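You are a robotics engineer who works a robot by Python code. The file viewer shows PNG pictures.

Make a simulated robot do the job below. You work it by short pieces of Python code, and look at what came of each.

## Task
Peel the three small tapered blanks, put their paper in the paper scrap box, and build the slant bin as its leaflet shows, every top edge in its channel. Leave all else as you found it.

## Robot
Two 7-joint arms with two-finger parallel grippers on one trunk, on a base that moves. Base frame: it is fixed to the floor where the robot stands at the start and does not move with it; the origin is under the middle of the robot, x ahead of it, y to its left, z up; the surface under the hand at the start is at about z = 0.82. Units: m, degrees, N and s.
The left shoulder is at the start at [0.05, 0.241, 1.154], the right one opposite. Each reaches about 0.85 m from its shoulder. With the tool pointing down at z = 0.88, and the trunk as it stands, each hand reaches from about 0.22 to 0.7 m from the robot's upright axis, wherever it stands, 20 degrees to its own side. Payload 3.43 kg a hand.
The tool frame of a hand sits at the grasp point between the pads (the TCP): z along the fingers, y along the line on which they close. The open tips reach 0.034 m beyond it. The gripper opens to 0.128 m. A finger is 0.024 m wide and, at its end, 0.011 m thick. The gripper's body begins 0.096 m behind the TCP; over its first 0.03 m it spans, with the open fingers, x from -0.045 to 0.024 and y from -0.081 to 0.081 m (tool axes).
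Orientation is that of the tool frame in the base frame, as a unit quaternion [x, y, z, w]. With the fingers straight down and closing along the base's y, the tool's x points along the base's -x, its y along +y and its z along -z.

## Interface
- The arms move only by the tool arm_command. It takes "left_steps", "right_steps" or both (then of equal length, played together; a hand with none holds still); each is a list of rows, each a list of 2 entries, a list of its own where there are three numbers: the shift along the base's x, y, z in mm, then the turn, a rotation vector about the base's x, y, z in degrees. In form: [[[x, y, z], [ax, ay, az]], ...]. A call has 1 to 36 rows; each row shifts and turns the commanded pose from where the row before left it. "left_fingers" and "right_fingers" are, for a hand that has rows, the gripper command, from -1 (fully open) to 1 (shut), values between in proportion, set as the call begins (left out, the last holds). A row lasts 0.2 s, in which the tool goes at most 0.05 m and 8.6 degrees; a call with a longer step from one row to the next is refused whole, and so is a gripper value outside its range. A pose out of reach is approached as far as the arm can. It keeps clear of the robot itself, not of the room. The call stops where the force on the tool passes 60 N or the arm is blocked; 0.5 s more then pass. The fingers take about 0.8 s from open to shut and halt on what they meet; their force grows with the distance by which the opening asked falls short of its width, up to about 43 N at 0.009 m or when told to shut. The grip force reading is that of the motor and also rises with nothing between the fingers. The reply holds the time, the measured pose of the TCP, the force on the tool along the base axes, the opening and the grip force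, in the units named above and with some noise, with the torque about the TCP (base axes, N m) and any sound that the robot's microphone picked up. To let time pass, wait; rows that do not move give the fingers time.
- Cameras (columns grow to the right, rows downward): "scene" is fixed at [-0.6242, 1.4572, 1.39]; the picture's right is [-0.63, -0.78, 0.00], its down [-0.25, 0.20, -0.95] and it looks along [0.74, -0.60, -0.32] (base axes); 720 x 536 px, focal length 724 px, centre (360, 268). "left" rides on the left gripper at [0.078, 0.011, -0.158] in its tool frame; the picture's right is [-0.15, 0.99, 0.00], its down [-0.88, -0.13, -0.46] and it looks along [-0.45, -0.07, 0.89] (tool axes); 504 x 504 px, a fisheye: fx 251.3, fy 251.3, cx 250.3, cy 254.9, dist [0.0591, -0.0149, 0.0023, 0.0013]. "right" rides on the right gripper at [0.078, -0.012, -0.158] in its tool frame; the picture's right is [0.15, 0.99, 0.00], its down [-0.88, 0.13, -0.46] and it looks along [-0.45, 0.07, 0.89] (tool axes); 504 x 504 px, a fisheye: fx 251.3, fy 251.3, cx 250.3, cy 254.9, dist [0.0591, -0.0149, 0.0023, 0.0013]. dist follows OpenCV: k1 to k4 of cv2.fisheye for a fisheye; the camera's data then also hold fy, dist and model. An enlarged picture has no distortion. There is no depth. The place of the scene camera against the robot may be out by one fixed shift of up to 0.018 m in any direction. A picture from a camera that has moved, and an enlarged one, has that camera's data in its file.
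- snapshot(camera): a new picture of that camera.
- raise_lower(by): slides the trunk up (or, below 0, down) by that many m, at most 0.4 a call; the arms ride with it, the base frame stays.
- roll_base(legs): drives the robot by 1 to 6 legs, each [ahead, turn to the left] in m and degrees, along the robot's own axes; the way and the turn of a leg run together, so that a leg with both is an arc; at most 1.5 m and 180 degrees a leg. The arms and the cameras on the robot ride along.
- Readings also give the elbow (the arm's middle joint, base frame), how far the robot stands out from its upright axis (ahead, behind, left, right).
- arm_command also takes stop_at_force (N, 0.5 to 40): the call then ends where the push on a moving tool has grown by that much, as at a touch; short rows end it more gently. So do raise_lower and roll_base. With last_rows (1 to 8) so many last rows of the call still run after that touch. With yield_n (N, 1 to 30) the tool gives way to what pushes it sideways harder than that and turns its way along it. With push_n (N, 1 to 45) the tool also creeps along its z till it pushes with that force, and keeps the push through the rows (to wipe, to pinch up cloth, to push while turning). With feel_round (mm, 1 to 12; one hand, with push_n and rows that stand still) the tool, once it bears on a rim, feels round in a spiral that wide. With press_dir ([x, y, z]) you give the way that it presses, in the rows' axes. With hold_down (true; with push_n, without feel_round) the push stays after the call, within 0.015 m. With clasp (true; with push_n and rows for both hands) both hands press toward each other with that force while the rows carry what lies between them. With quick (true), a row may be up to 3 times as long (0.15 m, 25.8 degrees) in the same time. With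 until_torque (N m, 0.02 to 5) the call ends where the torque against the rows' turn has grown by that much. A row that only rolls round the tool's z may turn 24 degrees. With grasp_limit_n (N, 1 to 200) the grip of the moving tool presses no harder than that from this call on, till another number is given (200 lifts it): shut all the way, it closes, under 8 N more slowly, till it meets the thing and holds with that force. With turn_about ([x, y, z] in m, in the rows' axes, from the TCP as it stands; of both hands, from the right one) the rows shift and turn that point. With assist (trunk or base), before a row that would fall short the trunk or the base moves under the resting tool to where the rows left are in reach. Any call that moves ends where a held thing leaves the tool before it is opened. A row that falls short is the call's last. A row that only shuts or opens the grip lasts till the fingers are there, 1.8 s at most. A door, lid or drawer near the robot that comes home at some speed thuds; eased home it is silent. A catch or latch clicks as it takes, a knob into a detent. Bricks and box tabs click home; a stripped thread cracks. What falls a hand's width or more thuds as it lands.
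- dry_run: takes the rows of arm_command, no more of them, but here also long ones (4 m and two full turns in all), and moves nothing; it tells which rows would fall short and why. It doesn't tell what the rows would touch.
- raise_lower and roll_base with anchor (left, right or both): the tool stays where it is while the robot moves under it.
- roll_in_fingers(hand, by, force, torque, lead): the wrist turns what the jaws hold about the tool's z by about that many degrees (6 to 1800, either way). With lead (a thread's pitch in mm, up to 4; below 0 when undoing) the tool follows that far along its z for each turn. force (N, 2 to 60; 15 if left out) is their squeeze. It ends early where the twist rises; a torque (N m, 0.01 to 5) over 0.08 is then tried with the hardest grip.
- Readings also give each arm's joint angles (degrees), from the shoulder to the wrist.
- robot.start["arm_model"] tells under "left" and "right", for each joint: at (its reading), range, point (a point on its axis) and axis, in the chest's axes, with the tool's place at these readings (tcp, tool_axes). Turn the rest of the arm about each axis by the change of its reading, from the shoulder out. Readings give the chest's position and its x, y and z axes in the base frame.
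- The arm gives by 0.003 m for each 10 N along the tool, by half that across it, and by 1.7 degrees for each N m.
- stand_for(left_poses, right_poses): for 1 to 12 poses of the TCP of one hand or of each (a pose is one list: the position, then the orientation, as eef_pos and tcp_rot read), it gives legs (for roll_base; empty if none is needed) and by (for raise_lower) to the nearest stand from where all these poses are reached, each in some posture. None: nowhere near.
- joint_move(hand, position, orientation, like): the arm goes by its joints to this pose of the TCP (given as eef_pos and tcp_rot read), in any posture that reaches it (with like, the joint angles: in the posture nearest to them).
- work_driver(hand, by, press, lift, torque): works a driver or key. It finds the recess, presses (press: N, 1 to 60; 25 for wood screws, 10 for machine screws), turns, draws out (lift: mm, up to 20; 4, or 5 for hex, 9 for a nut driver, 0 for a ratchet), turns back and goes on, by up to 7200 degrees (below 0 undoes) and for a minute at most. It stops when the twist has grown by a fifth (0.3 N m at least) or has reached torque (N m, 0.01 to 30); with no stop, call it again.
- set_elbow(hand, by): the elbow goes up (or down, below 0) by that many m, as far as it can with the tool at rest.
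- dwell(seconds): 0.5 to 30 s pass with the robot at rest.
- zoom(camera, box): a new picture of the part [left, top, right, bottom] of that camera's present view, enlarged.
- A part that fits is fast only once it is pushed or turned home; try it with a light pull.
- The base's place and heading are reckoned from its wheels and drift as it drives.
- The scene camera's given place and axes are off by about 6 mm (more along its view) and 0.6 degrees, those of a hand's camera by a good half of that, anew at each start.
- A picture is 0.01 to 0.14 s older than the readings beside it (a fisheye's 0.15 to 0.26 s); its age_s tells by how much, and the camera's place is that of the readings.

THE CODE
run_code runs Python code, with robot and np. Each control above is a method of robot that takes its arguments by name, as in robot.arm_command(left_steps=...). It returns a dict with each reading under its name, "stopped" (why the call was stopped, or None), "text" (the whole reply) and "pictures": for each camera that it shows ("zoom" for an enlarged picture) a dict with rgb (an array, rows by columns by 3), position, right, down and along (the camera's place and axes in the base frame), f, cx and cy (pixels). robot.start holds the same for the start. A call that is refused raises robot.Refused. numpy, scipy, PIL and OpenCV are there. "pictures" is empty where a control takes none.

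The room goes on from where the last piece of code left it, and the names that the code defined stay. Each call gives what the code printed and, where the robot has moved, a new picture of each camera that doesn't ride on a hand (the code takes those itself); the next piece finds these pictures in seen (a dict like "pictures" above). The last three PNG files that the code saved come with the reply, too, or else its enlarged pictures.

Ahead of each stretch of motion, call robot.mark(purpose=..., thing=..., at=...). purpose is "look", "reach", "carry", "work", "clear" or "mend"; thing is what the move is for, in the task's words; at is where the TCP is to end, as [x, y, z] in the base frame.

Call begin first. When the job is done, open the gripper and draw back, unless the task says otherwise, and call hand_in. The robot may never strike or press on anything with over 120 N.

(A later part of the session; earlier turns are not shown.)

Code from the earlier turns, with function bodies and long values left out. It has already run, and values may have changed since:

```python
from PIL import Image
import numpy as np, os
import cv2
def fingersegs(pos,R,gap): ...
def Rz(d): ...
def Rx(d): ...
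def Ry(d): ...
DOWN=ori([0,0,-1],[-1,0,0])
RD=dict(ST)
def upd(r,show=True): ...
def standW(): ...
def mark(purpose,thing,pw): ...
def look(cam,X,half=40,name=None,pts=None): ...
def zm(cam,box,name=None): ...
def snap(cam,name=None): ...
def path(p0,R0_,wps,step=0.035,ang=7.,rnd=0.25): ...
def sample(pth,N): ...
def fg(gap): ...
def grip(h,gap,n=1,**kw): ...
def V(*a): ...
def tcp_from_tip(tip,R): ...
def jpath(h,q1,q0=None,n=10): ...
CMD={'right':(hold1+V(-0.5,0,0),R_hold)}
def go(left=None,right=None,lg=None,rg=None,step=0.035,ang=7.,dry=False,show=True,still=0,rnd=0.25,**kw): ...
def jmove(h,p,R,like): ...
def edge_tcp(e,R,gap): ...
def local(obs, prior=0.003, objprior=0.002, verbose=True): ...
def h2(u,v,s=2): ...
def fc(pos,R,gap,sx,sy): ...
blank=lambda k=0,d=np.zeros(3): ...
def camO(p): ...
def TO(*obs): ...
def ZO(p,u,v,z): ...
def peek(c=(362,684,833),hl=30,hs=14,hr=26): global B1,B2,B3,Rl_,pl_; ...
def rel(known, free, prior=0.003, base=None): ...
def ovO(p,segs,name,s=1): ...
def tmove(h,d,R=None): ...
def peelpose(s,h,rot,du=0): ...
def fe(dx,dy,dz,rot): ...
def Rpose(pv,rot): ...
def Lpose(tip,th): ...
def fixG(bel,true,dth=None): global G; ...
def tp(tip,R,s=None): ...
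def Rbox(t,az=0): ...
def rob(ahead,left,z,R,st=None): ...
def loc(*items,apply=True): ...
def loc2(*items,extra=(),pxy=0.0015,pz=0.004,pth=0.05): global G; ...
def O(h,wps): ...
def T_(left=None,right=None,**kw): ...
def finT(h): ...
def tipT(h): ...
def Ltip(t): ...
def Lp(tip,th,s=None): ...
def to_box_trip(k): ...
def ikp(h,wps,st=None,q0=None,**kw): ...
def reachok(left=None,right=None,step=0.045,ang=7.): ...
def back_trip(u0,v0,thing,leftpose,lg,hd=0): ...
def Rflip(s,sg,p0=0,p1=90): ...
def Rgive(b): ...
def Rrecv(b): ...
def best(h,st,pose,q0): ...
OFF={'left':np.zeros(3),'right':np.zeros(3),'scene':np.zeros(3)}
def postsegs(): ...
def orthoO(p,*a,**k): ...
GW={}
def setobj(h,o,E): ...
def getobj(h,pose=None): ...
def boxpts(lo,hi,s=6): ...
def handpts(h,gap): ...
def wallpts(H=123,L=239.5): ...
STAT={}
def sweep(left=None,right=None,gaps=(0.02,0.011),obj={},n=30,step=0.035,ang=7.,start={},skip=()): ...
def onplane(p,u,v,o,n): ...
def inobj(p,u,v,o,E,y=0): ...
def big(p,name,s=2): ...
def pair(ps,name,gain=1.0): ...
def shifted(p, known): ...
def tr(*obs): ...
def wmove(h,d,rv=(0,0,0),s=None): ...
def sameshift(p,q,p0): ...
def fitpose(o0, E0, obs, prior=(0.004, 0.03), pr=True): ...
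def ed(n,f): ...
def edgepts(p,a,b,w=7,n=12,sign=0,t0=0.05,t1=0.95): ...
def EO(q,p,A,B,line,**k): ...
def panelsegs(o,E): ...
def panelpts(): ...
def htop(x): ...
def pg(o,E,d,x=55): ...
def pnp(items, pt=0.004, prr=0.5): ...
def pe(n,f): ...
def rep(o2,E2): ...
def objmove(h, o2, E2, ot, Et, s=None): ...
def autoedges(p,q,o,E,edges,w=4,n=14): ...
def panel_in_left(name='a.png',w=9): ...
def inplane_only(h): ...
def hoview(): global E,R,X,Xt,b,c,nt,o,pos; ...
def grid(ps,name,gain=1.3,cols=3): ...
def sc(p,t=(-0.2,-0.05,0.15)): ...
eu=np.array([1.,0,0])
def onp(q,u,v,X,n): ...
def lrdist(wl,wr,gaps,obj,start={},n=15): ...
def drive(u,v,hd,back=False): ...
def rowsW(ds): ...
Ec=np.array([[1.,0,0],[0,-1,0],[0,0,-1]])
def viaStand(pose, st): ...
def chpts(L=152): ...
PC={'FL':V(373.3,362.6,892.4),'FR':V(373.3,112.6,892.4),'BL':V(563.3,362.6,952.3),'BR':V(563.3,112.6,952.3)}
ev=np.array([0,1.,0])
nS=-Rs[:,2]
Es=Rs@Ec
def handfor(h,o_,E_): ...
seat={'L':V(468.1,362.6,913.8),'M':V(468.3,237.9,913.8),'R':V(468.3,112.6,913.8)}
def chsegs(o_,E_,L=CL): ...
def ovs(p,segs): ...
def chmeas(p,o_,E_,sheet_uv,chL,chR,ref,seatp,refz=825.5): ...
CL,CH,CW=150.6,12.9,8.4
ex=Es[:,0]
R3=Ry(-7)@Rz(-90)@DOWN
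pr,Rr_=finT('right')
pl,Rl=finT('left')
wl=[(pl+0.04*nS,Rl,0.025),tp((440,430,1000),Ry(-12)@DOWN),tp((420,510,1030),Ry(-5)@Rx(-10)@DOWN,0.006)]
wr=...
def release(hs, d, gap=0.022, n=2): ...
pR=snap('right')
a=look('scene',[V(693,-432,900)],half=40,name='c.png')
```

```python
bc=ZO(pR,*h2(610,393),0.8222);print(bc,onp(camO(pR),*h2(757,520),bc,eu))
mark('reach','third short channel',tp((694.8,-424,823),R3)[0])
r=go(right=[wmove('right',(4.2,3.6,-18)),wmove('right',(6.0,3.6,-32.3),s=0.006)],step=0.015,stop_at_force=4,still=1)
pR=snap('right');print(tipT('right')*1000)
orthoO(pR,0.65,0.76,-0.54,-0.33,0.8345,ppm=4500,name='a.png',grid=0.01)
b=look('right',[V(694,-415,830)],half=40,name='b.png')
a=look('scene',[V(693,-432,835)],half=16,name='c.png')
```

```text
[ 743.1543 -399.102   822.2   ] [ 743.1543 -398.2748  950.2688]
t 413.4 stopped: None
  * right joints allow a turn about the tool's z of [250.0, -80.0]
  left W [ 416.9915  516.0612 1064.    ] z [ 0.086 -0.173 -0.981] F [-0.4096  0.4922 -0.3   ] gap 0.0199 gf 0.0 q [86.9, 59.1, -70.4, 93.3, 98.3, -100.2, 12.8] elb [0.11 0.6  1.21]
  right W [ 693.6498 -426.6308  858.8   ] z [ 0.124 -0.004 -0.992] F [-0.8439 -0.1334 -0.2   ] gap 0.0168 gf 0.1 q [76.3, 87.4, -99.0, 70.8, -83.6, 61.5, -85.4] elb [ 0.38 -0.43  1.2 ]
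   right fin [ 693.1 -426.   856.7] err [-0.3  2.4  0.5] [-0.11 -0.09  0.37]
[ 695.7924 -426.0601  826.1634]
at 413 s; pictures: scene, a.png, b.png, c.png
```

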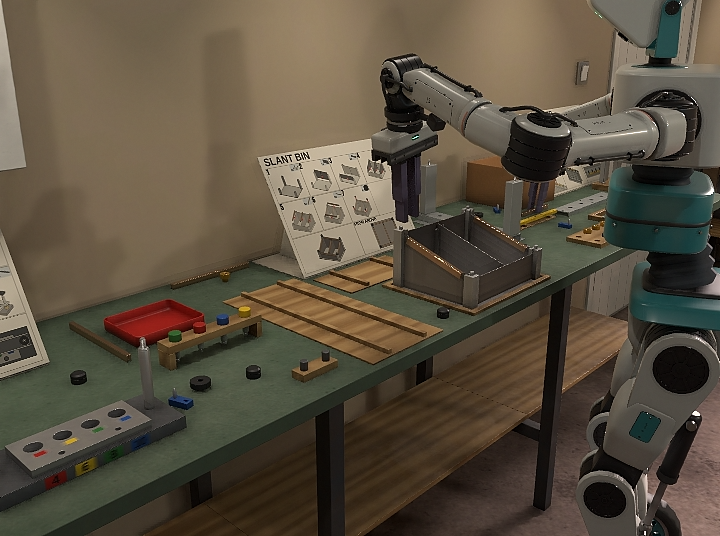

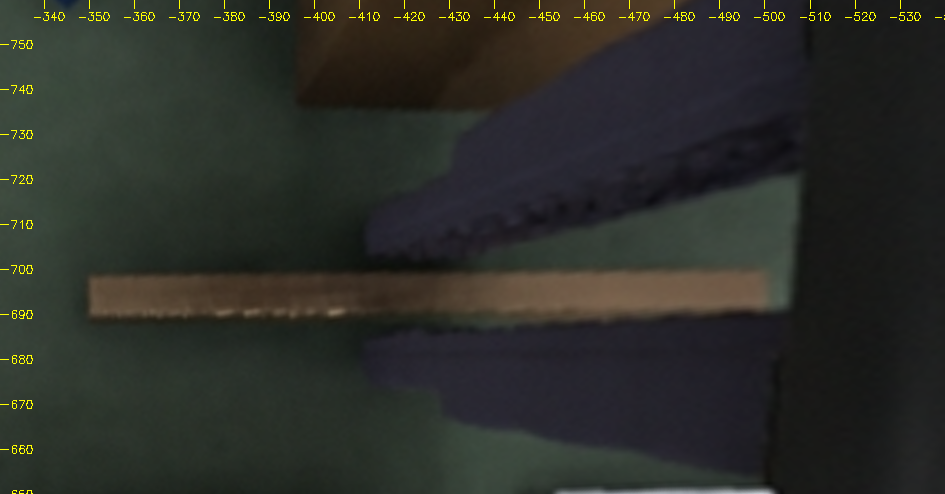

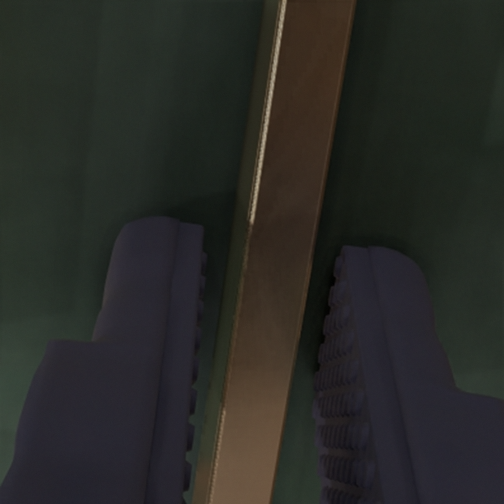

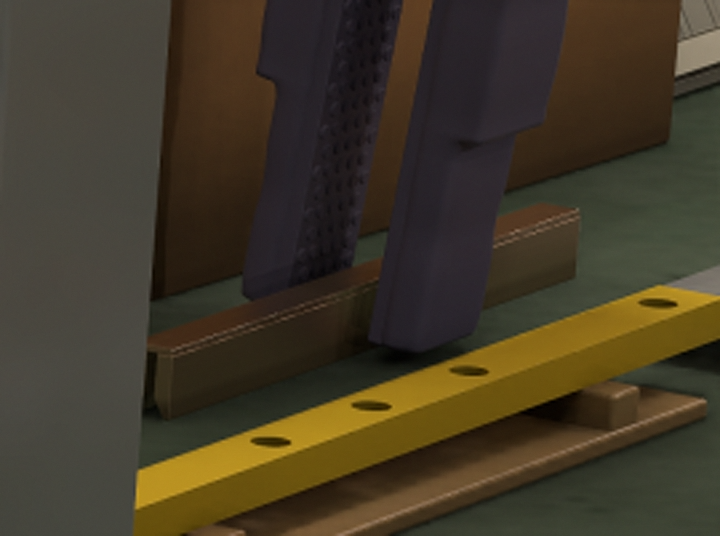

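```python
go(right=[wmove('right',(-0.5,0.3,-0.8))],rg=0,still=4)
GW['right']=(np.array([0.0005,0,0.0368]),Ec)
assert 0.007<RD['right_finger_gap']<0.0095
OFF['right']=V(-1.5,-1.5,2.5)
wr=[tp((690,-426,880),R3,0.025),tp((675,-410,960),R3),tp((650,-290,1035),Ry(-7)@Rz(-80)@DOWN),tp((580,-110,1065),Ry(-8)@Rz(-50)@DOWN),tp((490,130,1040),Ry(-14)@Rz(-12)@DOWN),handfor('right',seat['M']+0.05*nS,Es),handfor('right',seat['M']+0.010*nS,Es)+(0.015,)]
STAT['damper']=boxpts((560,-137,819),(600,-97,1005),8)
ikp('right',wr);sweep(None,wr,gaps=(0.02,0.008),obj={'right':chpts()},n=50)
if reachok(right=O('right',wr)):
    mark('carry','third short channel',wr[-1][0])
    T_(right=wr,still=2)
    oR,ER=getobj('right')
    sR=look('scene',[seat['M']+0.01*nS],half=30);ro=look('right',[oR+ER@V(60,0,0)],half=35);lx=look('left',[oR+ER@V(76,0,0),oR+ER@V(-76,0,0)],half=50)
    pair([sR,ovs(sR,chsegs(oR,ER,CL))],'a.png',1.6);grid([ro,lx],'b.png',cols=2)
```

```text
t 414.5 stopped: None
  * left_mean force [0.03, -0.01, -0.2]
  * right_mean force [0.07, 0.08, 0.38]
  * right joints allow a turn about the tool's z of [250.0, -80.0]
  left W [ 417.0895  516.0411 1064.    ] z [ 0.086 -0.173 -0.981] F [-0.2738  0.1582  0.    ] gap 0.0199 gf 0.0 q [86.9, 59.1, -70.4, 93.3, 98.3, -100.2, 12.8] elb [0.11 0.6  1.21]
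  right W [ 691.7884 -426.2496  857.9   ] z [ 0.123 -0.003 -0.992] F [-0.3919  0.0803  0.6   ] gap 0.008 gf 43.1 q [76.2, 87.5, -99.0, 70.8, -83.6, 61.3, -84.9] elb [ 0.38 -0.43  1.2 ]
   right fin [ 692.9 -426.1  855.3] err [ 0.1  1.9 -0.2] [-0.17 -0.09 -0.25]
right [ 81.  93. -94.  77. -87.  71. -83.] err 0.000 elbow [ 0.36 -0.44  1.21] wrist [ 0.66 -0.43  1.15]
right [ 88.  97. -85.  84. -91.  86. -79.] err 0.000 elbow [ 0.34 -0.45  1.21] wrist [ 0.64 -0.41  1.23]
right [ 92.  91. -75. 103. -90. 101. -66.] err 0.000 elbow [ 0.37 -0.44  1.22] wrist [ 0.62 -0.29  1.3 ]
right [ 126.   72. -106.  122.  -79.   98.  -59.] err 0.000 elbow [ 0.44 -0.39  1.27] wrist [ 0.54 -0.11  1.33]
right [115.  24. -98. 117. -81.  88. -54.] err 0.000 elbow [ 0.52 -0.15  1.33] wrist [0.42 0.13 1.3 ]
right [ 108.   -0. -103.  102.  -90.   83.  -56.] err 0.000 elbow [ 0.5  -0.02  1.3 ] wrist [0.37 0.24 1.22]
right [ 104.   -1. -108.  101.  -95.   80.  -56.] err 0.000 elbow [ 0.51 -0.02  1.28] wrist [0.38 0.24 1.18]
{('right', 'box'): (11, 0), ('right', 'table'): (3, 0), ('right_obj', 'box'): (35, 0), ('right_obj', 'table'): (1, 0), ('right_obj', 'damper'): (37, 19), ('right', 'damper'): (52, 23), ('right_obj', 'BR'): (76, 40), ('right_obj', 'back'): (15, 49), ('right', 'pM'): (10, 49), ('right_obj', 'pM'): (7, 49), ('right_obj', 'front'): (19, 49), ('right', 'back'): (76, 49), ('right', 'front'): (80, 49)}
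every row is in reach
t 421.0 stopped: None
  * left_mean force [-0.15, -0.13, -0.32]
  * right_mean force [0.15, -0.06, -0.74]
  * right joints allow a turn about the tool's z of [240.0, -110.0]
  left W [ 416.6021  516.6513 1063.9   ] z [ 0.086 -0.173 -0.981] F [0.5524 0.7035 0.1   ] gap 0.0199 gf 0.1 q [85.9, 59.2, -69.6, 93.5, 97.8, -100.1, 12.7] elb [0.11 0.59 1.21]
  right W [454.0975 241.7351 958.4   ] z [ 0.31   0.001 -0.951] F [-0.6256  0.4344 -1.    ] gap 0.008 gf 42.5 q [92.1, 1.3, -97.7, 99.5, -104.7, 91.5, -58.6] elb [ 0.52 -0.03  1.22]
   right fin [453.9 239.3 955.1] err [-1.9 -0.1 -0.9] [-0.04 -0.1   0.1 ]
at 421 s; pictures: scene, a.png, b.png
```

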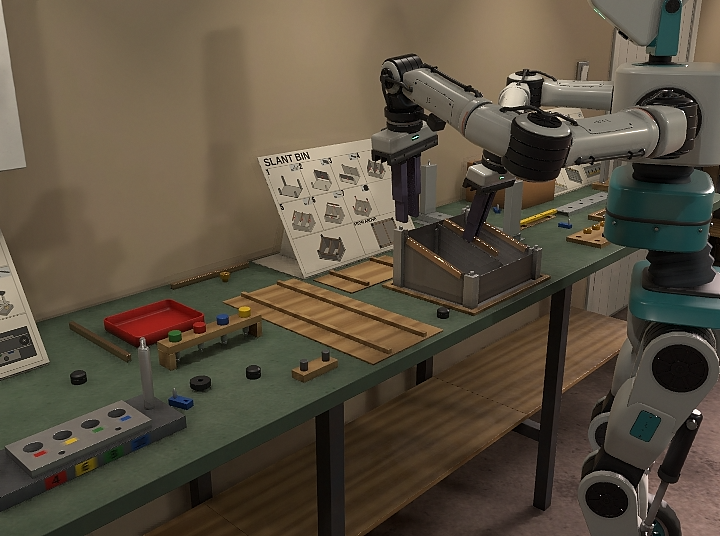

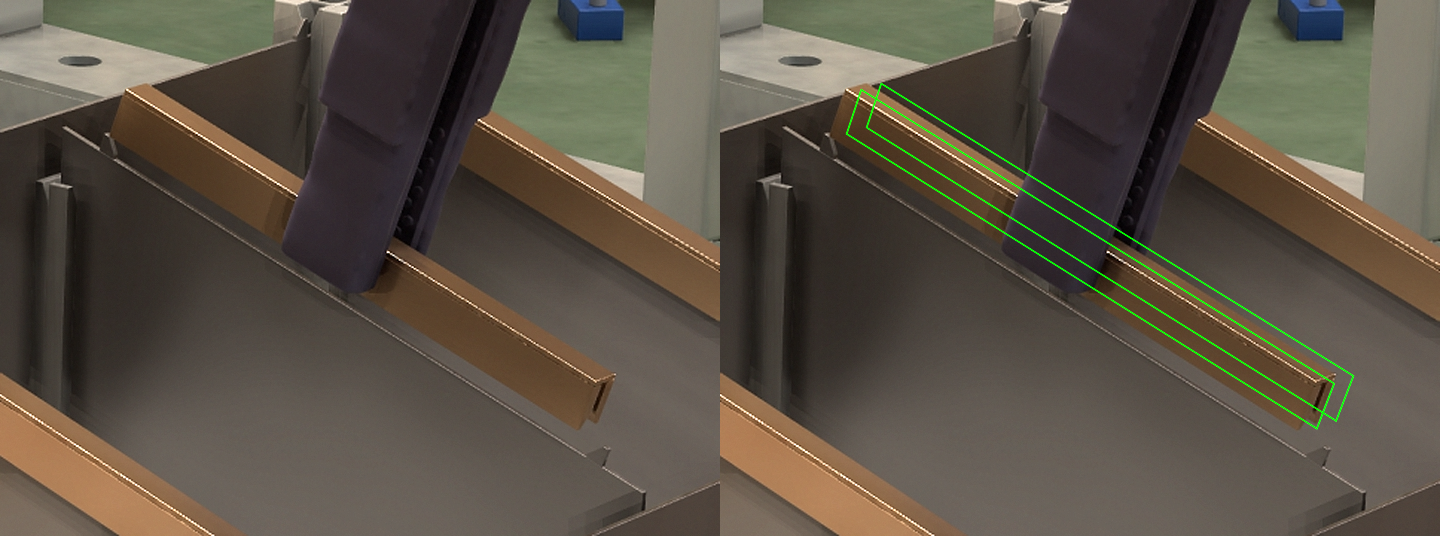

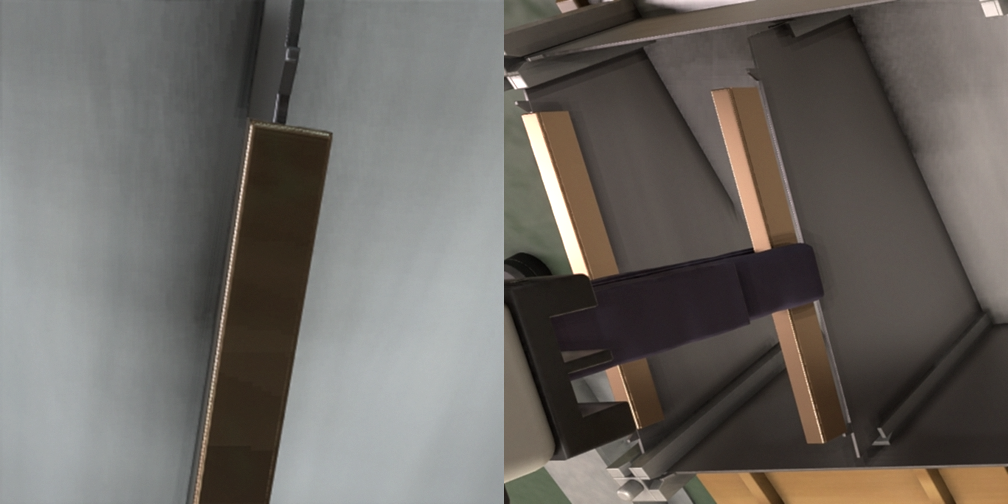

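```python
q=sc(sR,(0,0,0.15));ql=camO(lx)
for nm,s_,l_ in (('ch back',(125,92),(318,443)),('ear back',(108,133),(343,422)),('ch front',(597,381),(220,90)),('ear front',(607,448),(244,70))):
    X,e=tr((q,*s_),(ql,*l_));print(nm,X,e,(Es.T@(X-seat['M']*1000)).round(1))
print([(Es.T@(onp(q,*uv,(0,237.9+4.2,0),ev)-seat['M']*1000)).round(1) for uv in ((111,137),(579,429),(125,92),(597,381))])
print('ears',[(Es.T@(onp(q,*uv,(0,237.9+.75,0),ev)-seat['M']*1000)).round(1) for uv in ((116,160),(586,459))])
```

```text
ch back [535.17 242.82 956.92] [0.1 0.1] [-76.9  -4.9  20.3]
ear back [530.51 253.84 949.33] [1.14 1.14] [-70.1 -15.9  14.6]
ch front [391.2  242.63 911.75] [0.74 0.74] [74.  -4.7 21.9]
ear front [388.16 241.43 895.13] [0.55 0.55] [82.  -3.5  7. ]
[array([-77.3,  -4.2,   6.8]), array([73.2, -4.2,  7.2]), array([-77.5,  -4.2,  19.9]), array([73.1, -4.2, 20.9])]
ears [array([-75.8,  -0.8,   0.1]), array([76.1, -0.8, -0.7])]
at 421 s; pictures: none, as the robot has not moved
```

```python
mark('work','short channel on the middle panel',handfor('right',seat['M']-0.0114*nS,Es)[0])
p_before=finT('right')[0]
r=go(right=[wmove('right',(ex*2.4-nS*3)),wmove('right',(ex*2.4-nS*23.5))],step=0.003,stop_at_force=20,rnd=0)
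print((finT('right')[0]-p_before)@nS*1000)
sR=look('scene',[seat['M']],half=30);ro=look('right',[seat['M']+ex*0.06],half=35)
pair([sR,ro],'a.png',1.6)
```

```text
t 423.3 stopped: None
  * right joints allow a turn about the tool's z of [240.0, -110.0]
  * heard snap
  left W [ 416.3684  517.0054 1066.1   ] z [ 0.084 -0.173 -0.981] F [-0.0401 -0.1959  0.5   ] gap 0.0199 gf 0.2 q [85.9, 59.2, -69.6, 93.5, 97.8, -100.1, 12.7] elb [0.11 0.59 1.21]
  right W [458.938  240.9478 939.2   ] z [ 0.312  0.001 -0.95 ] F [-0.8616  0.2786 12.3   ] gap 0.008 gf 42.6 q [90.4, 1.3, -99.7, 98.5, -106.8, 89.7, -58.9] elb [ 0.52 -0.03  1.21]
   right fin [458.7 240.  935.8] err [-2.1  0.6  2.9] [-0.   -0.29  0.1 ]
-19.839451406186974
at 423 s; pictures: scene, a.png
```

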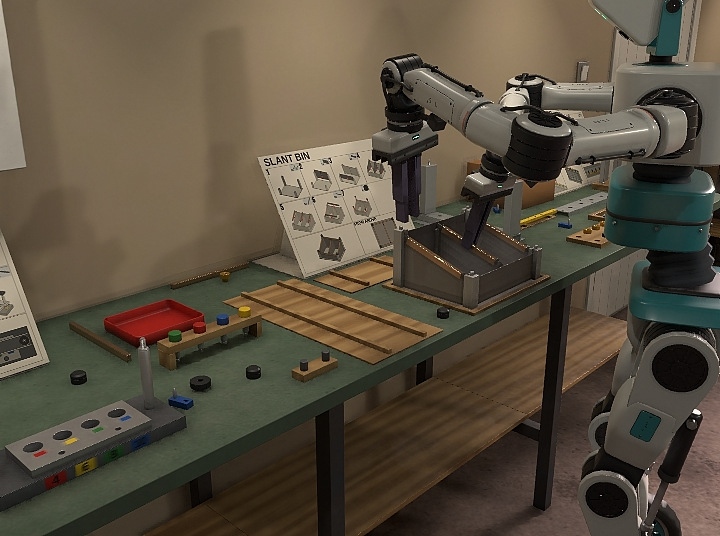

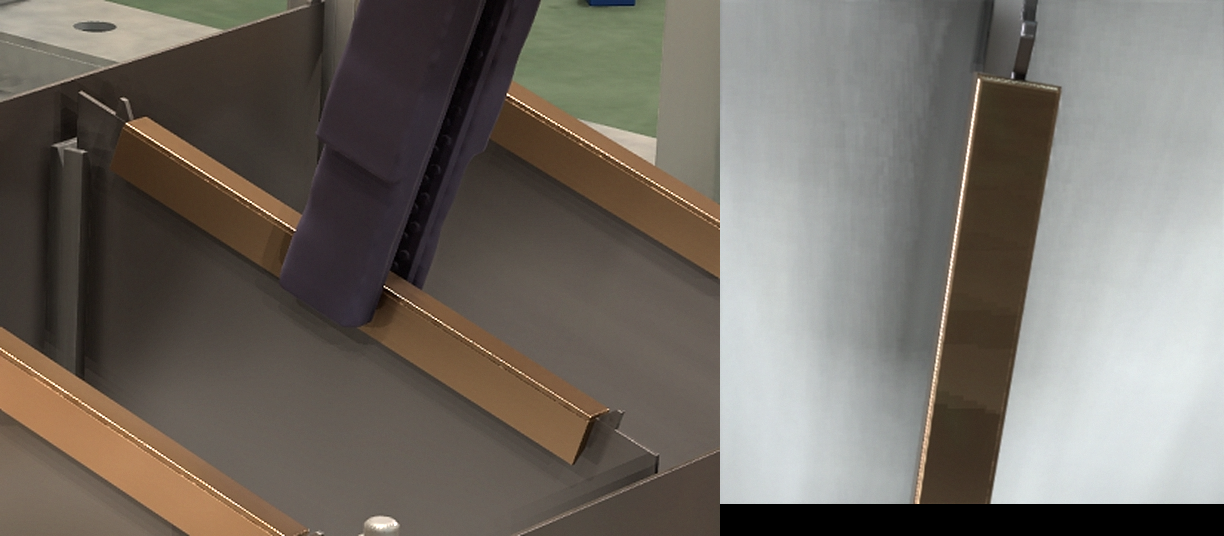

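```python
Rw=Ry(-24)@Rz(-90)@DOWN;Ri=Rz(-90)@DOWN
def bestany(h,st,pose):
    out=[]
    for q0 in ([90,30,-90,80,90,-80,0],[90,60,-90,100,90,-80,60],[90,0,-90,60,90,-80,-60]):
        q0=np.array(q0,float)
        if h=='right': q0=q0*np.array([1,1,1,1,-1,-1,-1])
        out.append(best(h,st,pose,q0))
    return min(out,key=lambda x:(x[2]>1,-x[1]))
for st in ((0.10,0.60,-25,1.2),(0.10,0.55,-20,1.2),(0.10,0.52,-30,1.2),(0.10,0.50,-15,1.2),(0.10,0.55,-35,1.2)):
    print(st)
    for nm,h,pose in (('ch1 L','left',tp((922,641,824),Rw)),('ch2 L','left',tp((745,974,822),DOWN)),('back L','left',tp((563,264,936),Ri)),('back L hi','left',tp((563,264,1000),Ri)),('front L','left',tp((373,264,874),Ri)),
        ('cap4 L','left',tp((665,1062,822),DOWN)),('cap3 L','left',tp((463,856,822),DOWN)),('BL L','left',tp((563,363,955),Rz(-45)@DOWN)),('FL L','left',tp((373,363,895),Rz(-45)@DOWN)),
        ('cap2 R','right',tp((502,-60,822),Rz(-45)@DOWN)),('cap1 R','right',tp((391,434,822),Rz(-90)@DOWN)),('BR R','right',tp((563,113,955),Rz(-45)@DOWN)),('FR R','right',tp((373,113,895),Rz(-45)@DOWN))):
        print('  ',nm,bestany(h,st,pose))
```

```text
(0.1, 0.6, -25, 1.2)
   ch1 L (array([ 72.,  23., -69.,  29.,  57., -62., -56.]), 27, 0)
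   ch2 L (array([ 60.,  74., -70.,  64.,  87., -78.,  14.]), 37, 0)
   back L (array([ 91., -22., -90.,  11.,  90., -90., -25.]), 1, 73)
   back L hi (array([ 98., -22., -90.,   8.,  95., -95., -27.]), 1, 85)
   front L (array([ 80., -22., -90.,  59.,  80., -89.,  16.]), 1, 4)
   cap4 L (array([ 57.,  93., -80.,  76.,  97., -68.,   7.]), 47, 0)
   cap3 L (array([ 51., 103., -85., 140.,  70., -63.,  67.]), 4, 0)
   BL L (array([ 92.,   3., -88.,  64.,  91., -92.,  42.]), 23, 0)
   FL L (array([ 87.,  -4., -94.,  92.,  87., -87.,  76.]), 19, 0)
   cap2 R (array([  79.,   24.,  -89.,   14.,  -90.,   78., -170.]), 2, 13)
   cap1 R (array([  82.,   19., -103.,  113., -103.,   79.,  -19.]), 31, 0)
   BR R (array([  93.,   23.,  -91.,   47.,  -89.,   92., -137.]), 23, 0)
   FR R (array([  85.,   62.,  -90.,  102.,  -93.,   86., -119.]), 29, 0)
(0.1, 0.55, -20, 1.2)
   ch1 L (array([ 74.,  17., -66.,  18.,  57., -59., -66.]), 16, 0)
   ch2 L (array([ 63.,  65., -67.,  51.,  83., -81.,   3.]), 34, 0)
   back L (array([ 90., -20., -88.,  32.,  89., -91., -18.]), 3, 0)
   back L hi (array([ 98., -22., -90.,  28.,  96., -95., -20.]), 1, 0)
   front L (array([ 79., -18., -90.,  71.,  79., -90.,  20.]), 5, 0)
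   cap4 L (array([ 57.,  84., -74.,  63.,  95., -73.,  -2.]), 42, 0)
   cap3 L (array([ 52., 104., -84., 134.,  74., -63.,  55.]), 10, 0)
   BL L (array([ 92.,   5., -88.,  71.,  91., -92.,  41.]), 23, 0)
   FL L (array([ 87.,  -1., -94., 100.,  87., -87.,  76.]), 22, 0)
   cap2 R (array([  79.,   41.,  -92.,   44.,  -89.,   78., -152.]), 20, 0)
   cap1 R (array([  82.,   15., -103.,  114., -104.,   80.,   -9.]), 30, 0)
   BR R (array([  93.,   33.,  -90.,   65.,  -88.,   92., -123.]), 23, 0)
   FR R (array([  79.,   68.,  -84.,  114.,  -95.,   88., -109.]), 27, 0)
(0.1, 0.52, -30, 1.2)
   ch1 L (array([ 67.,  47., -71.,  51.,  62., -62., -53.]), 49, 0)
   ch2 L (array([ 57.,  84., -75.,  54.,  98., -73.,  -2.]), 42, 0)
   back L (array([ 89.,   7., -87.,  67.,  88., -92.,  -0.]), 23, 0)
   back L hi (array([ 98.,   6., -90.,  65.,  97., -94.,  -1.]), 21, 0)
   front L (array([ 86.,  -1., -96.,  91.,  85., -85.,  33.]), 22, 0)
   cap4 L (array([ 62.,  98., -93.,  60., 110., -65., -13.]), 49, 0)
   cap3 L (array([ 50., 124., -95., 135.,  77., -48.,  45.]), 9, 0)
   BL L (array([ 92.,  26., -89.,  92.,  92., -92.,  50.]), 23, 0)
   FL L (array([ 87.,  14., -94., 115.,  85., -87.,  86.]), 28, 0)
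   cap2 R (array([  80.,   20.,  -92.,   29.,  -90.,   79., -156.]), 16, 0)
   cap1 R (array([  78.,   -0., -100.,  103., -104.,   83.,  -15.]), 23, 0)
   BR R (array([  93.,   13.,  -91.,   51.,  -88.,   92., -127.]), 23, 0)
   FR R (array([  88.,   49.,  -94.,  108.,  -93.,   85., -106.]), 30, 0)
(0.1, 0.5, -15, 1.2)
   ch1 L (array([ 77.,  10., -67.,   5.,  63., -54., -78.]), 3, 6)
   ch2 L (array([ 69.,  52., -63.,  28.,  76., -83., -11.]), 26, 0)
   back L (array([ 90., -14., -88.,  47.,  89., -91., -14.]), 9, 0)
   back L hi (array([ 98., -15., -89.,  44.,  97., -95., -15.]), 8, 0)
   front L (array([ 79., -15., -90.,  82.,  79., -91.,  21.]), 8, 0)
   cap4 L (array([ 60.,  72., -68.,  45.,  88., -79., -14.]), 36, 0)
   cap3 L (array([ 54., 102., -82., 127.,  78., -64.,  44.]), 17, 0)
   BL L (array([ 92.,   7., -88.,  77.,  92., -92.,  40.]), 23, 0)
   FL L (array([ 87.,   2., -94., 107.,  86., -87.,  76.]), 25, 0)
   cap2 R (array([  80.,   54.,  -94.,   66.,  -91.,   76., -137.]), 35, 0)
   cap1 R (array([  81.,   10., -103.,  113., -104.,   80.,   -0.]), 31, 0)
   BR R (array([  93.,   40.,  -90.,   78.,  -88.,   92., -112.]), 23, 0)
   FR R (array([ 74.,  71., -80., 124., -97.,  89., -98.]), 20, 0)
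(0.1, 0.55, -35, 1.2)
   ch1 L (array([ 66.,  53., -72.,  58.,  63., -62., -47.]), 53, 0)
   ch2 L (array([ 57.,  92., -83.,  63., 103., -68.,   3.]), 47, 0)
   back L (array([ 89.,   9., -86.,  65.,  87., -92.,   1.]), 23, 0)
   back L hi (array([ 98.,   8., -90.,  63.,  97., -95.,   0.]), 20, 0)
   front L (array([ 84.,  -0., -94.,  88.,  84., -86.,  33.]), 23, 0)
   cap4 L (array([  68.,  106., -101.,   68.,  109.,  -63.,   -8.]), 41, 0)
   cap3 L (array([ 49., 127., -98., 139.,  73., -45.,  52.]), 5, 0)
   BL L (array([ 92.,  28., -89.,  91.,  92., -92.,  53.]), 23, 0)
   FL L (array([ 87.,  15., -94., 113.,  86., -87.,  88.]), 28, 0)
   cap2 R (array([  80.,   10.,  -92.,   14.,  -89.,   77., -165.]), 7, 18)
   cap1 R (array([  79.,    0., -100.,  101., -103.,   82.,  -22.]), 23, 0)
   BR R (array([  93.,    1.,  -91.,   30.,  -88.,   92., -140.]), 23, 0)
   FR R (array([  88.,   43.,  -94.,   99.,  -92.,   85., -114.]), 30, 0)
at 423 s; pictures: none, as the robot has not moved
```

```python
pr,Rr_=finT('right')
wr=[(pr+0.04*nS,Rr_,0.025),tp((455,200,1020),DOWN)]
mark('clear','third short channel',wr[-1][0])
release(['right'],nS*3.5,0.034)
T_(right=wr,show=False)
mark('reach','long channel by the wall',V(900,641,860))
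r=drive(0.095,0.52,-28)
pL=snap('left');pR=snap('right')
ovO(pL,postsegs(),'b.png',2);ovO(pR,postsegs(),'c.png',2)
```

```text
[[0.0, 67.5464342649878], [0.4716603528024127, 0.0], [0.0, -118.37034018656757]]
t 436.1 stopped: None
  left W [ 679.1529  526.6693 1064.5   ] z [-0.086 -0.174 -0.981] F [ 0.1759 -0.1381 -0.8   ] gap 0.0199 gf 0.1 q [85.7, 59.4, -69.3, 93.6, 97.8, -100.0, 12.6] elb [0.56 0.82 1.21]
  right W [ 448.3693  308.9518 1052.5   ] z [ 0.002 -0.001 -1.   ] F [ 0.1357 -0.334   0.2   ] gap 0.0341 gf 0.1 q [95.8, 12.7, -82.9, 98.7, -83.2, 97.3, -70.9] elb [0.27 0.07 1.25]
(np.float64(0.11137099708932165), np.float64(0.5055765381229845), np.float64(-30.87609407842022), 1.2135)
at 436 s; pictures: scene, b.png, c.png
```

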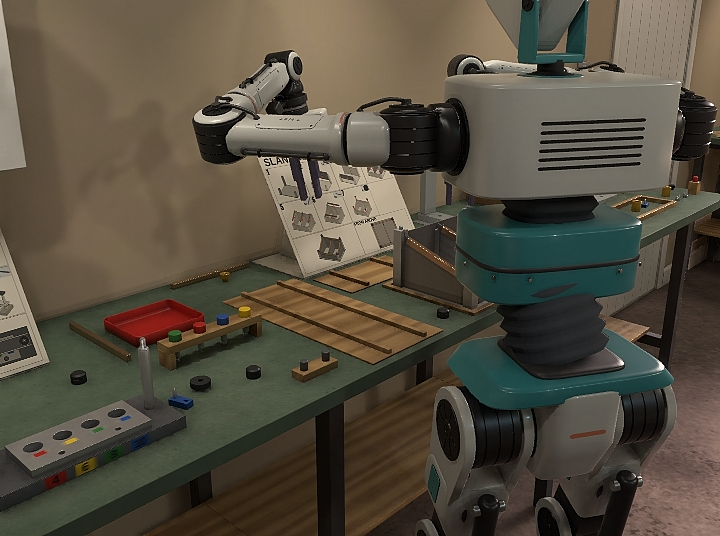

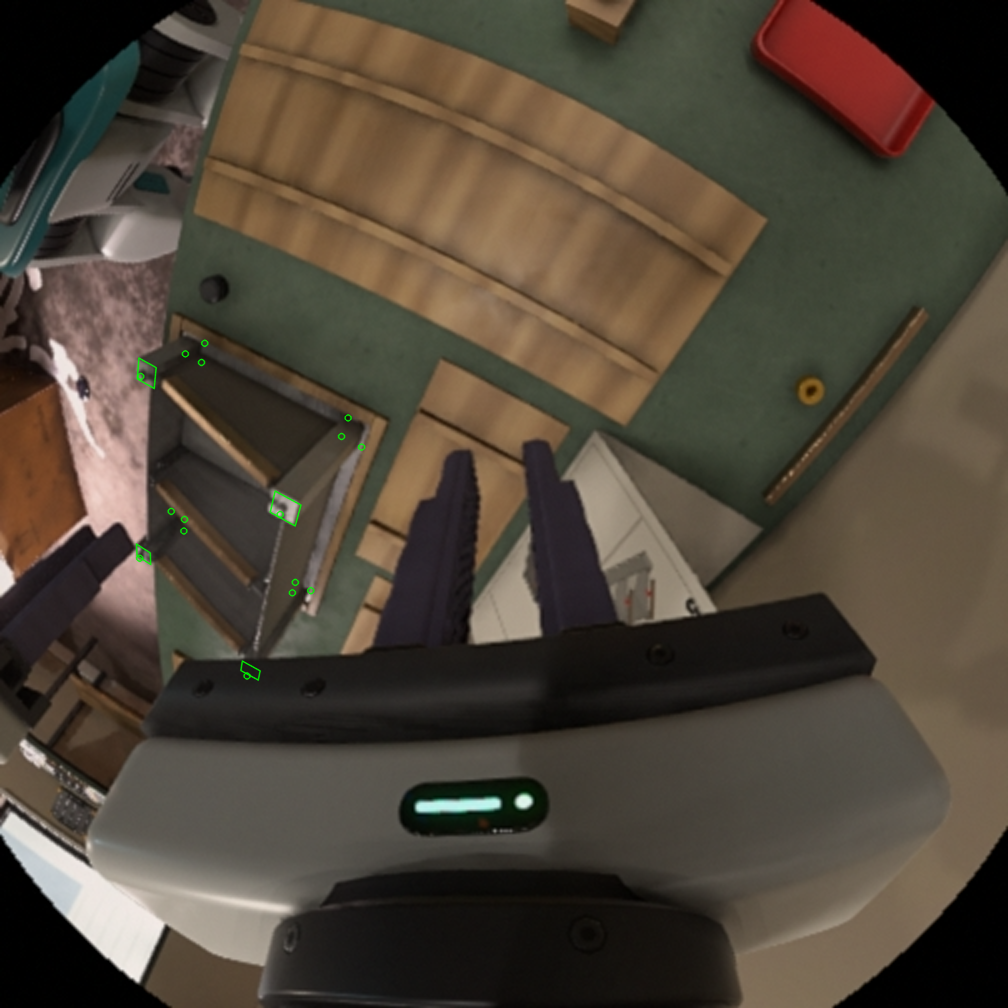

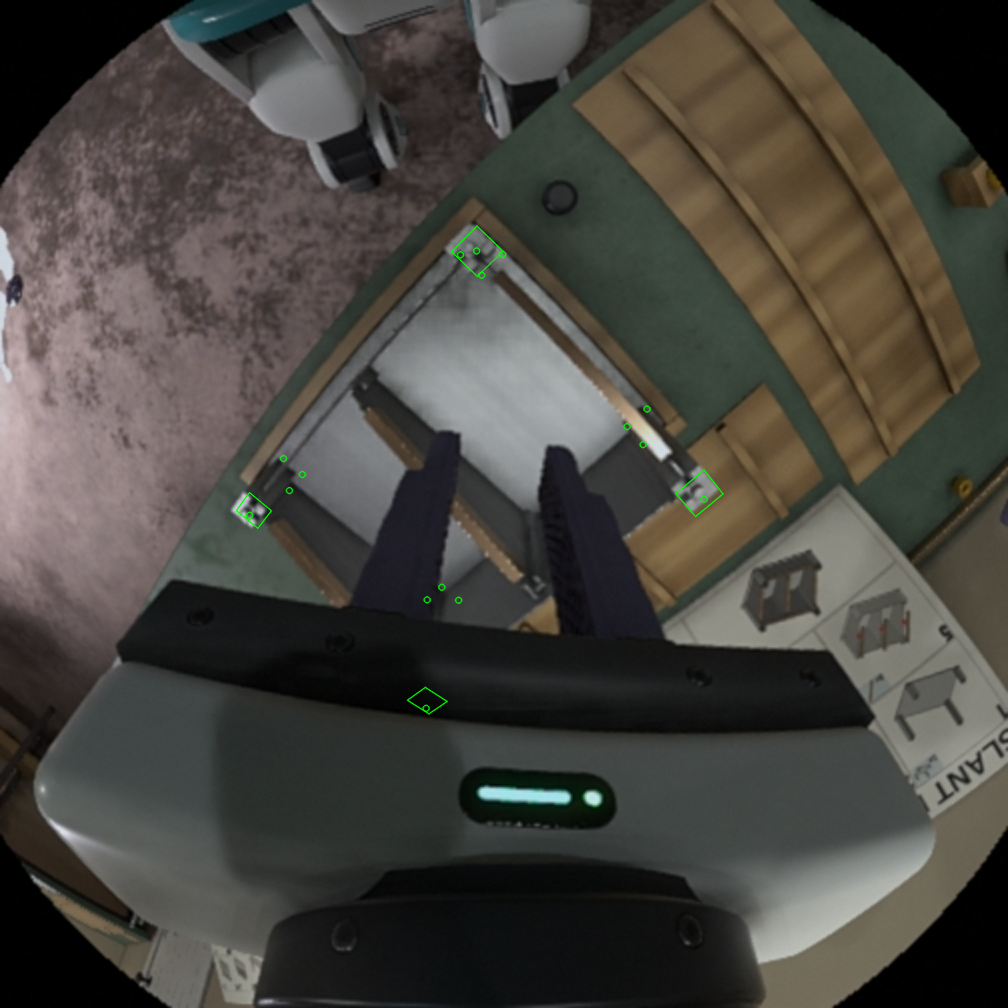

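```python
lz={k:look('left',[PC[k]],half=16) for k in ('FL','BL')};rz={k:look('right',[PC[k]],half=22) for k in ('FR','FL','BL')}
lc=look('left',[V(922,508,825),V(922,722,825)],half=60)
grid(list(lz.values())+[lc]+list(rz.values()),'a.png',1.2)
s1=look('scene',[V(922,615,830)],half=36,name='b.png')
```

```text
at 436 s; pictures: a.png, b.png
```

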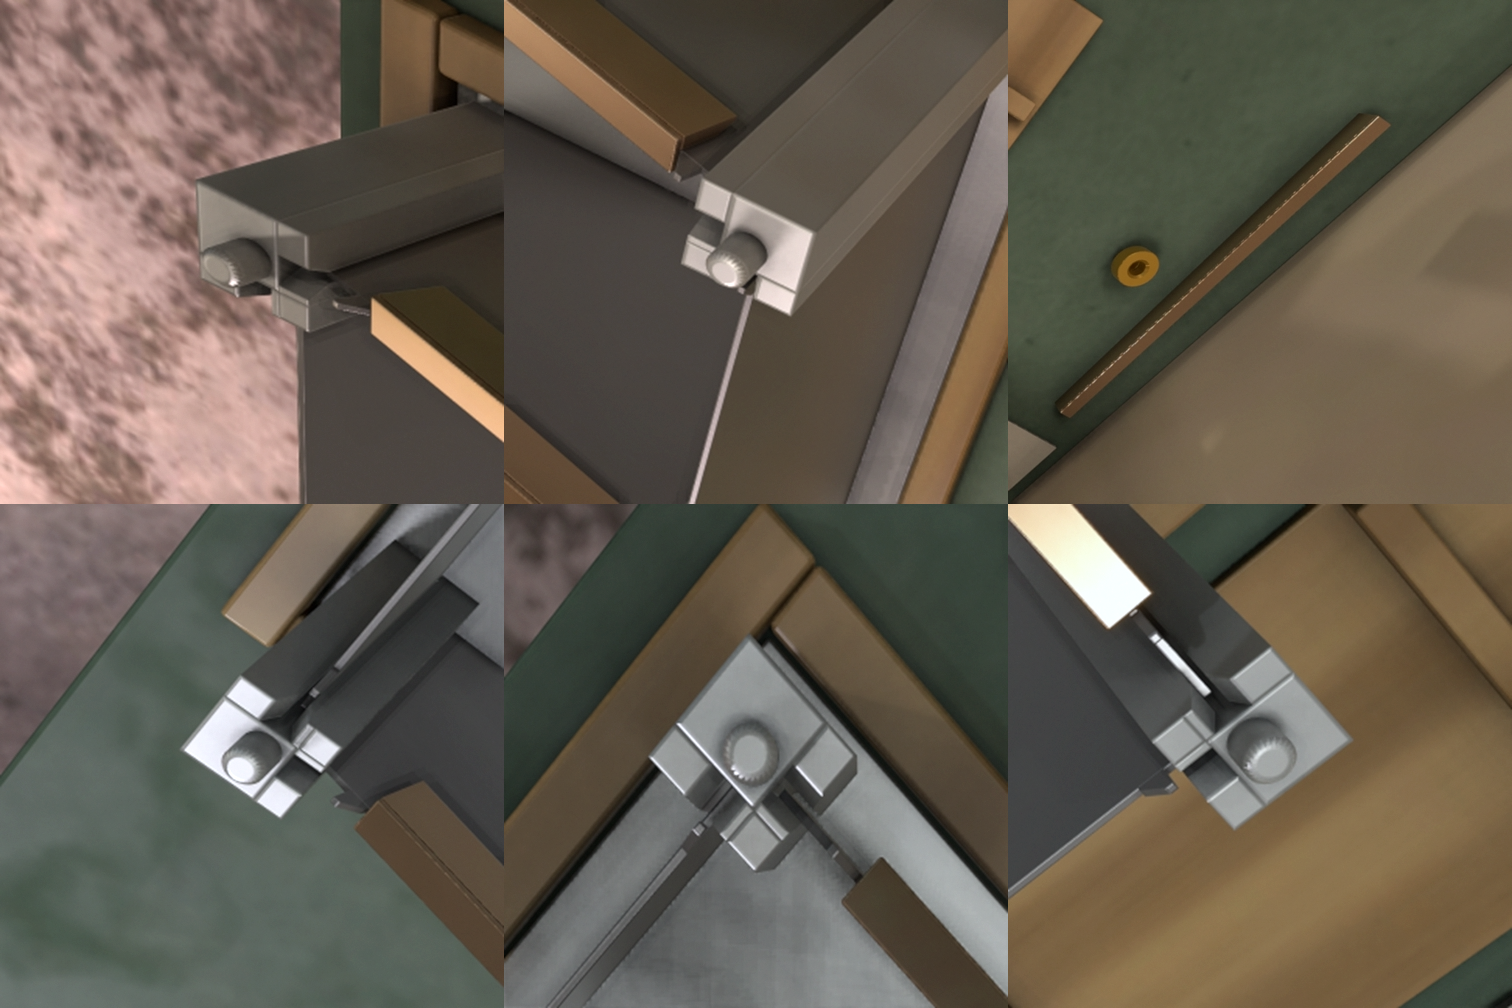

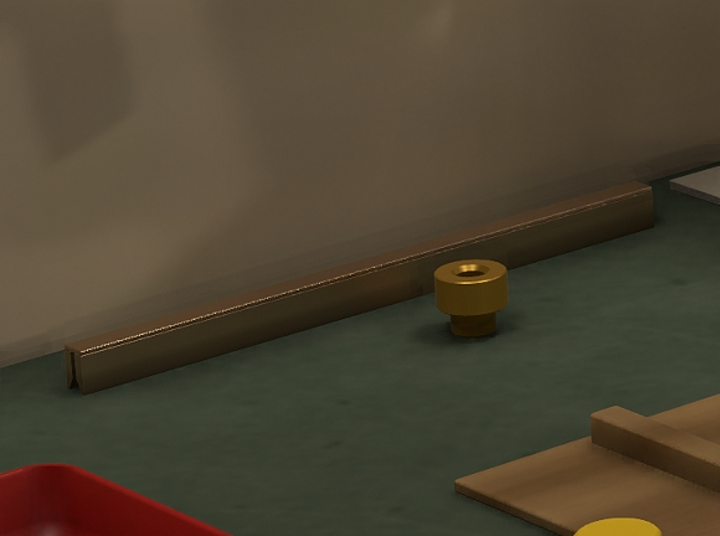

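```python
loc2((lz['FL'],{'FLo':(197,180),'FLs':(306,232),'FLi':(307,332),'FLw':(200,279)},1),(lz['BL'],{'BLs':(197,177),'BLo':(310,232),'BLw':(287,316),'BLi':(178,262)},1),
     (rz['FR'],{'FRo':(181,245),'FRw':(242,171),'FRi':(342,240),'FRs':(279,314)},1),(rz['FL'],{'FLo':(246,132),'FLs':(353,248),'FLi':(251,367),'FLw':(145,253)},1),(rz['BL'],{'BLs':(262,143),'BLo':(345,237),'BLw':(227,325),'BLi':(143,234)},1))
print(standW())
print('left end near',TO((lc,369,115),(s1,81,352)),'far',TO((lc,382,123),(s1,66,348)),'right near',TO((lc,52,411),(s1,652,189)))
print('wall',ZO(lc,504,44,0.819),ZO(lc,2,499,0.819),ZO(s1,0,367,0.819),ZO(s1,720,166,0.819))
print('knob',TO((lc,130,268),(s1,470,271)))
```

```text
fix -0.4 [3.5403 2.0754] res [0.]
res [0.5 0.4 0.5 0.6 0.3 0.3 0.2 0.4 0.3 0.3 0.7 0.7 0.9 0.4 0.2 0.7 0.3 0.3 0.3 0.5] OFF [-0.2  0.3 -0.8] [ 0.2 -0.3  0.6]
(np.float64(0.11491131283790679), np.float64(0.5076519596260717), np.float64(-31.27826393865913), 1.2135)
left end near (array([915.4246, 718.8928, 831.3548]), array([0.3288, 0.3288])) far (array([923.8984, 719.0802, 830.7862]), array([0.1167, 0.1167])) right near (array([915.3059, 506.5019, 831.4544]), array([0.1506, 0.1506]))
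wall [945.463  767.8176 819.    ] [952.2113 418.5019 819.    ] [952.4524 724.6092 819.    ] [948.4484 452.1383 819.    ]
knob (array([876.0686, 606.924 , 838.0385]), array([0.0457, 0.0457]))
at 436 s; pictures: none, as the robot has not moved
```

```python
zz,vv=np.meshgrid(np.arange(819,1400,8),np.arange(400,1100,8));STAT['wall']=np.c_[np.full(zz.size,947.),vv.ravel(),zz.ravel()]/1000
STAT['knob']=boxpts((865,596,819),(887,618,838),4)
STAT['chL']=seat['L']-0.0114*nS+chpts()@Es.T;STAT['chM']=seat['M']-0.0114*nS+chpts()@Es.T;STAT['chR']=seat['R']-0.0114*nS+chpts()@Es.T
Rw=Ry(-25)@Rz(-90)@DOWN
wl=[tp((790,610,960),Ry(-18)@Rz(-80)@DOWN),tp((885,640,885),Rw),tp((916,640,846),Rw,0.02)]
Rc2=Rz(-45)@Ry(-10)@DOWN
wr=[tp((440,130,1020),Rz(-48)@Ry(-4)@DOWN),tp((470,-20,960),Rc2)]
ikp('left',wl+[tp((920,640,827),Rw)]);ikp('right',wr+[tp((502,-60,822),Rc2)])
sweep(wl+[tp((920,640,827),Rw)],wr+[tp((502,-60,822),Rc2)],gaps=(0.016,0.034))
reachok(O('left',wl),O('right',wr))
```

```text
left [ 77.  68. -73.  98.  70. -86. -20.] err 0.000 elbow [0.54 0.86 1.19] wrist [0.71 0.61 1.22]
left [ 71.  63. -77.  79.  63. -67. -39.] err 0.000 elbow [0.55 0.84 1.17] wrist [0.77 0.64 1.13]
left [ 68.  57. -78.  65.  64. -61. -45.] err 0.000 elbow [0.56 0.81 1.15] wrist [0.8  0.64 1.09]
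left [ 67.  55. -78.  62.  64. -58. -46.] err 0.000 elbow [0.56 0.8  1.14] wrist [0.81 0.64 1.07]
right [ 96.  36. -84. 100. -87.  98. -99.] err 0.000 elbow [ 0.17 -0.    1.24] wrist [0.43 0.14 1.29]
right [  86.   42.  -81.   83. -102.   90. -126.] err 0.000 elbow [ 0.14 -0.02  1.2 ] wrist [0.44 0.01 1.23]
right [  74.   33.  -85.   61. -107.   73. -137.] err 0.000 elbow [0.18 0.01 1.14] wrist [ 0.47 -0.03  1.09]
{('right', 'pR'): (75, 16), ('right', 'chR'): (74, 16), ('left', 'wall'): (9, 29), ('left', 'knob'): (12, 29), ('left', 'table'): (0, 29), ('right', 'damper'): (45, 29), ('right', 'table'): (1, 29), ('right', 'BR'): (73, 27)}
every row is in reach
at 436 s; pictures: scene
```

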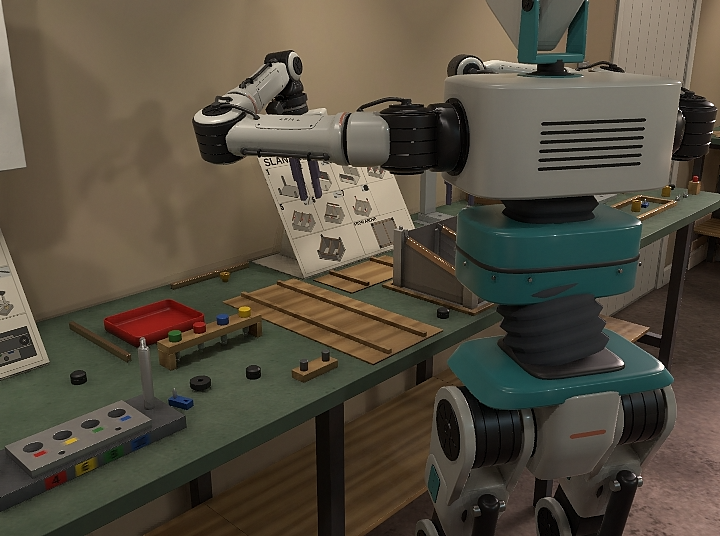

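```python
mark('reach','long channel by the wall',tp((920,640,827),Rw)[0])
T_(left=wl,right=wr,lg=0.016,still=2)
pL=snap('left');pos,R=finT('left');g=RD['left_finger_gap'];print(tipT('left')*1000)
a=look('scene',[V(918,640,840)],half=14);b=look('left',[V(920,645,832)],half=45);c=look('scene',[V(880,640,950)],half=55)
ch1=chsegs(V(919.7,612.7,819),Rz(90),212.5)
pair([a,ovs(a,fingersegs(pos,R,g)+ch1)],'a.png',2);pair([b,ovs(b,fingersegs(pos,R,g)+ch1)],'b.png',1.6);pair([c],'c.png',1.5)
```

```text
t 439.6 stopped: None
  * left_mean force [0.05, 0.08, 0.1]
  * right_mean force [0.77, 0.12, -0.12]
  * left joints allow a turn about the tool's z of [130.0, -220.0]
  * right joints allow a turn about the tool's z of [300.0, -40.0]
  left W [903.8917 639.6813 879.4   ] z [ 0.423 -0.    -0.906] F [-0.6196 -0.993   0.    ] gap 0.0164 gf 0.1 q [70.4, 56.9, -81.0, 64.5, 65.9, -59.8, -44.7] elb [0.56 0.81 1.15]
  right W [467.8683 -16.7184 993.3   ] z [ 0.126 -0.123 -0.984] F [-0.664   0.2431 -0.4   ] gap 0.0341 gf 0.1 q [88.9, 41.9, -85.9, 82.4, -99.4, 87.3, -126.2] elb [ 0.14 -0.01  1.2 ]
   left fin [902.8 641.5 876.9] err [ 1.   1.8 -0.7] [-0.09 -0.    0.11]
   right fin [467.6 -15.7 990.6] err [ 2.  -0.2 -2.3] [-0.01 -0.    0.18]
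[916.9861 641.7846 845.3286]
at 440 s; pictures: scene, a.png, b.png, c.png
```

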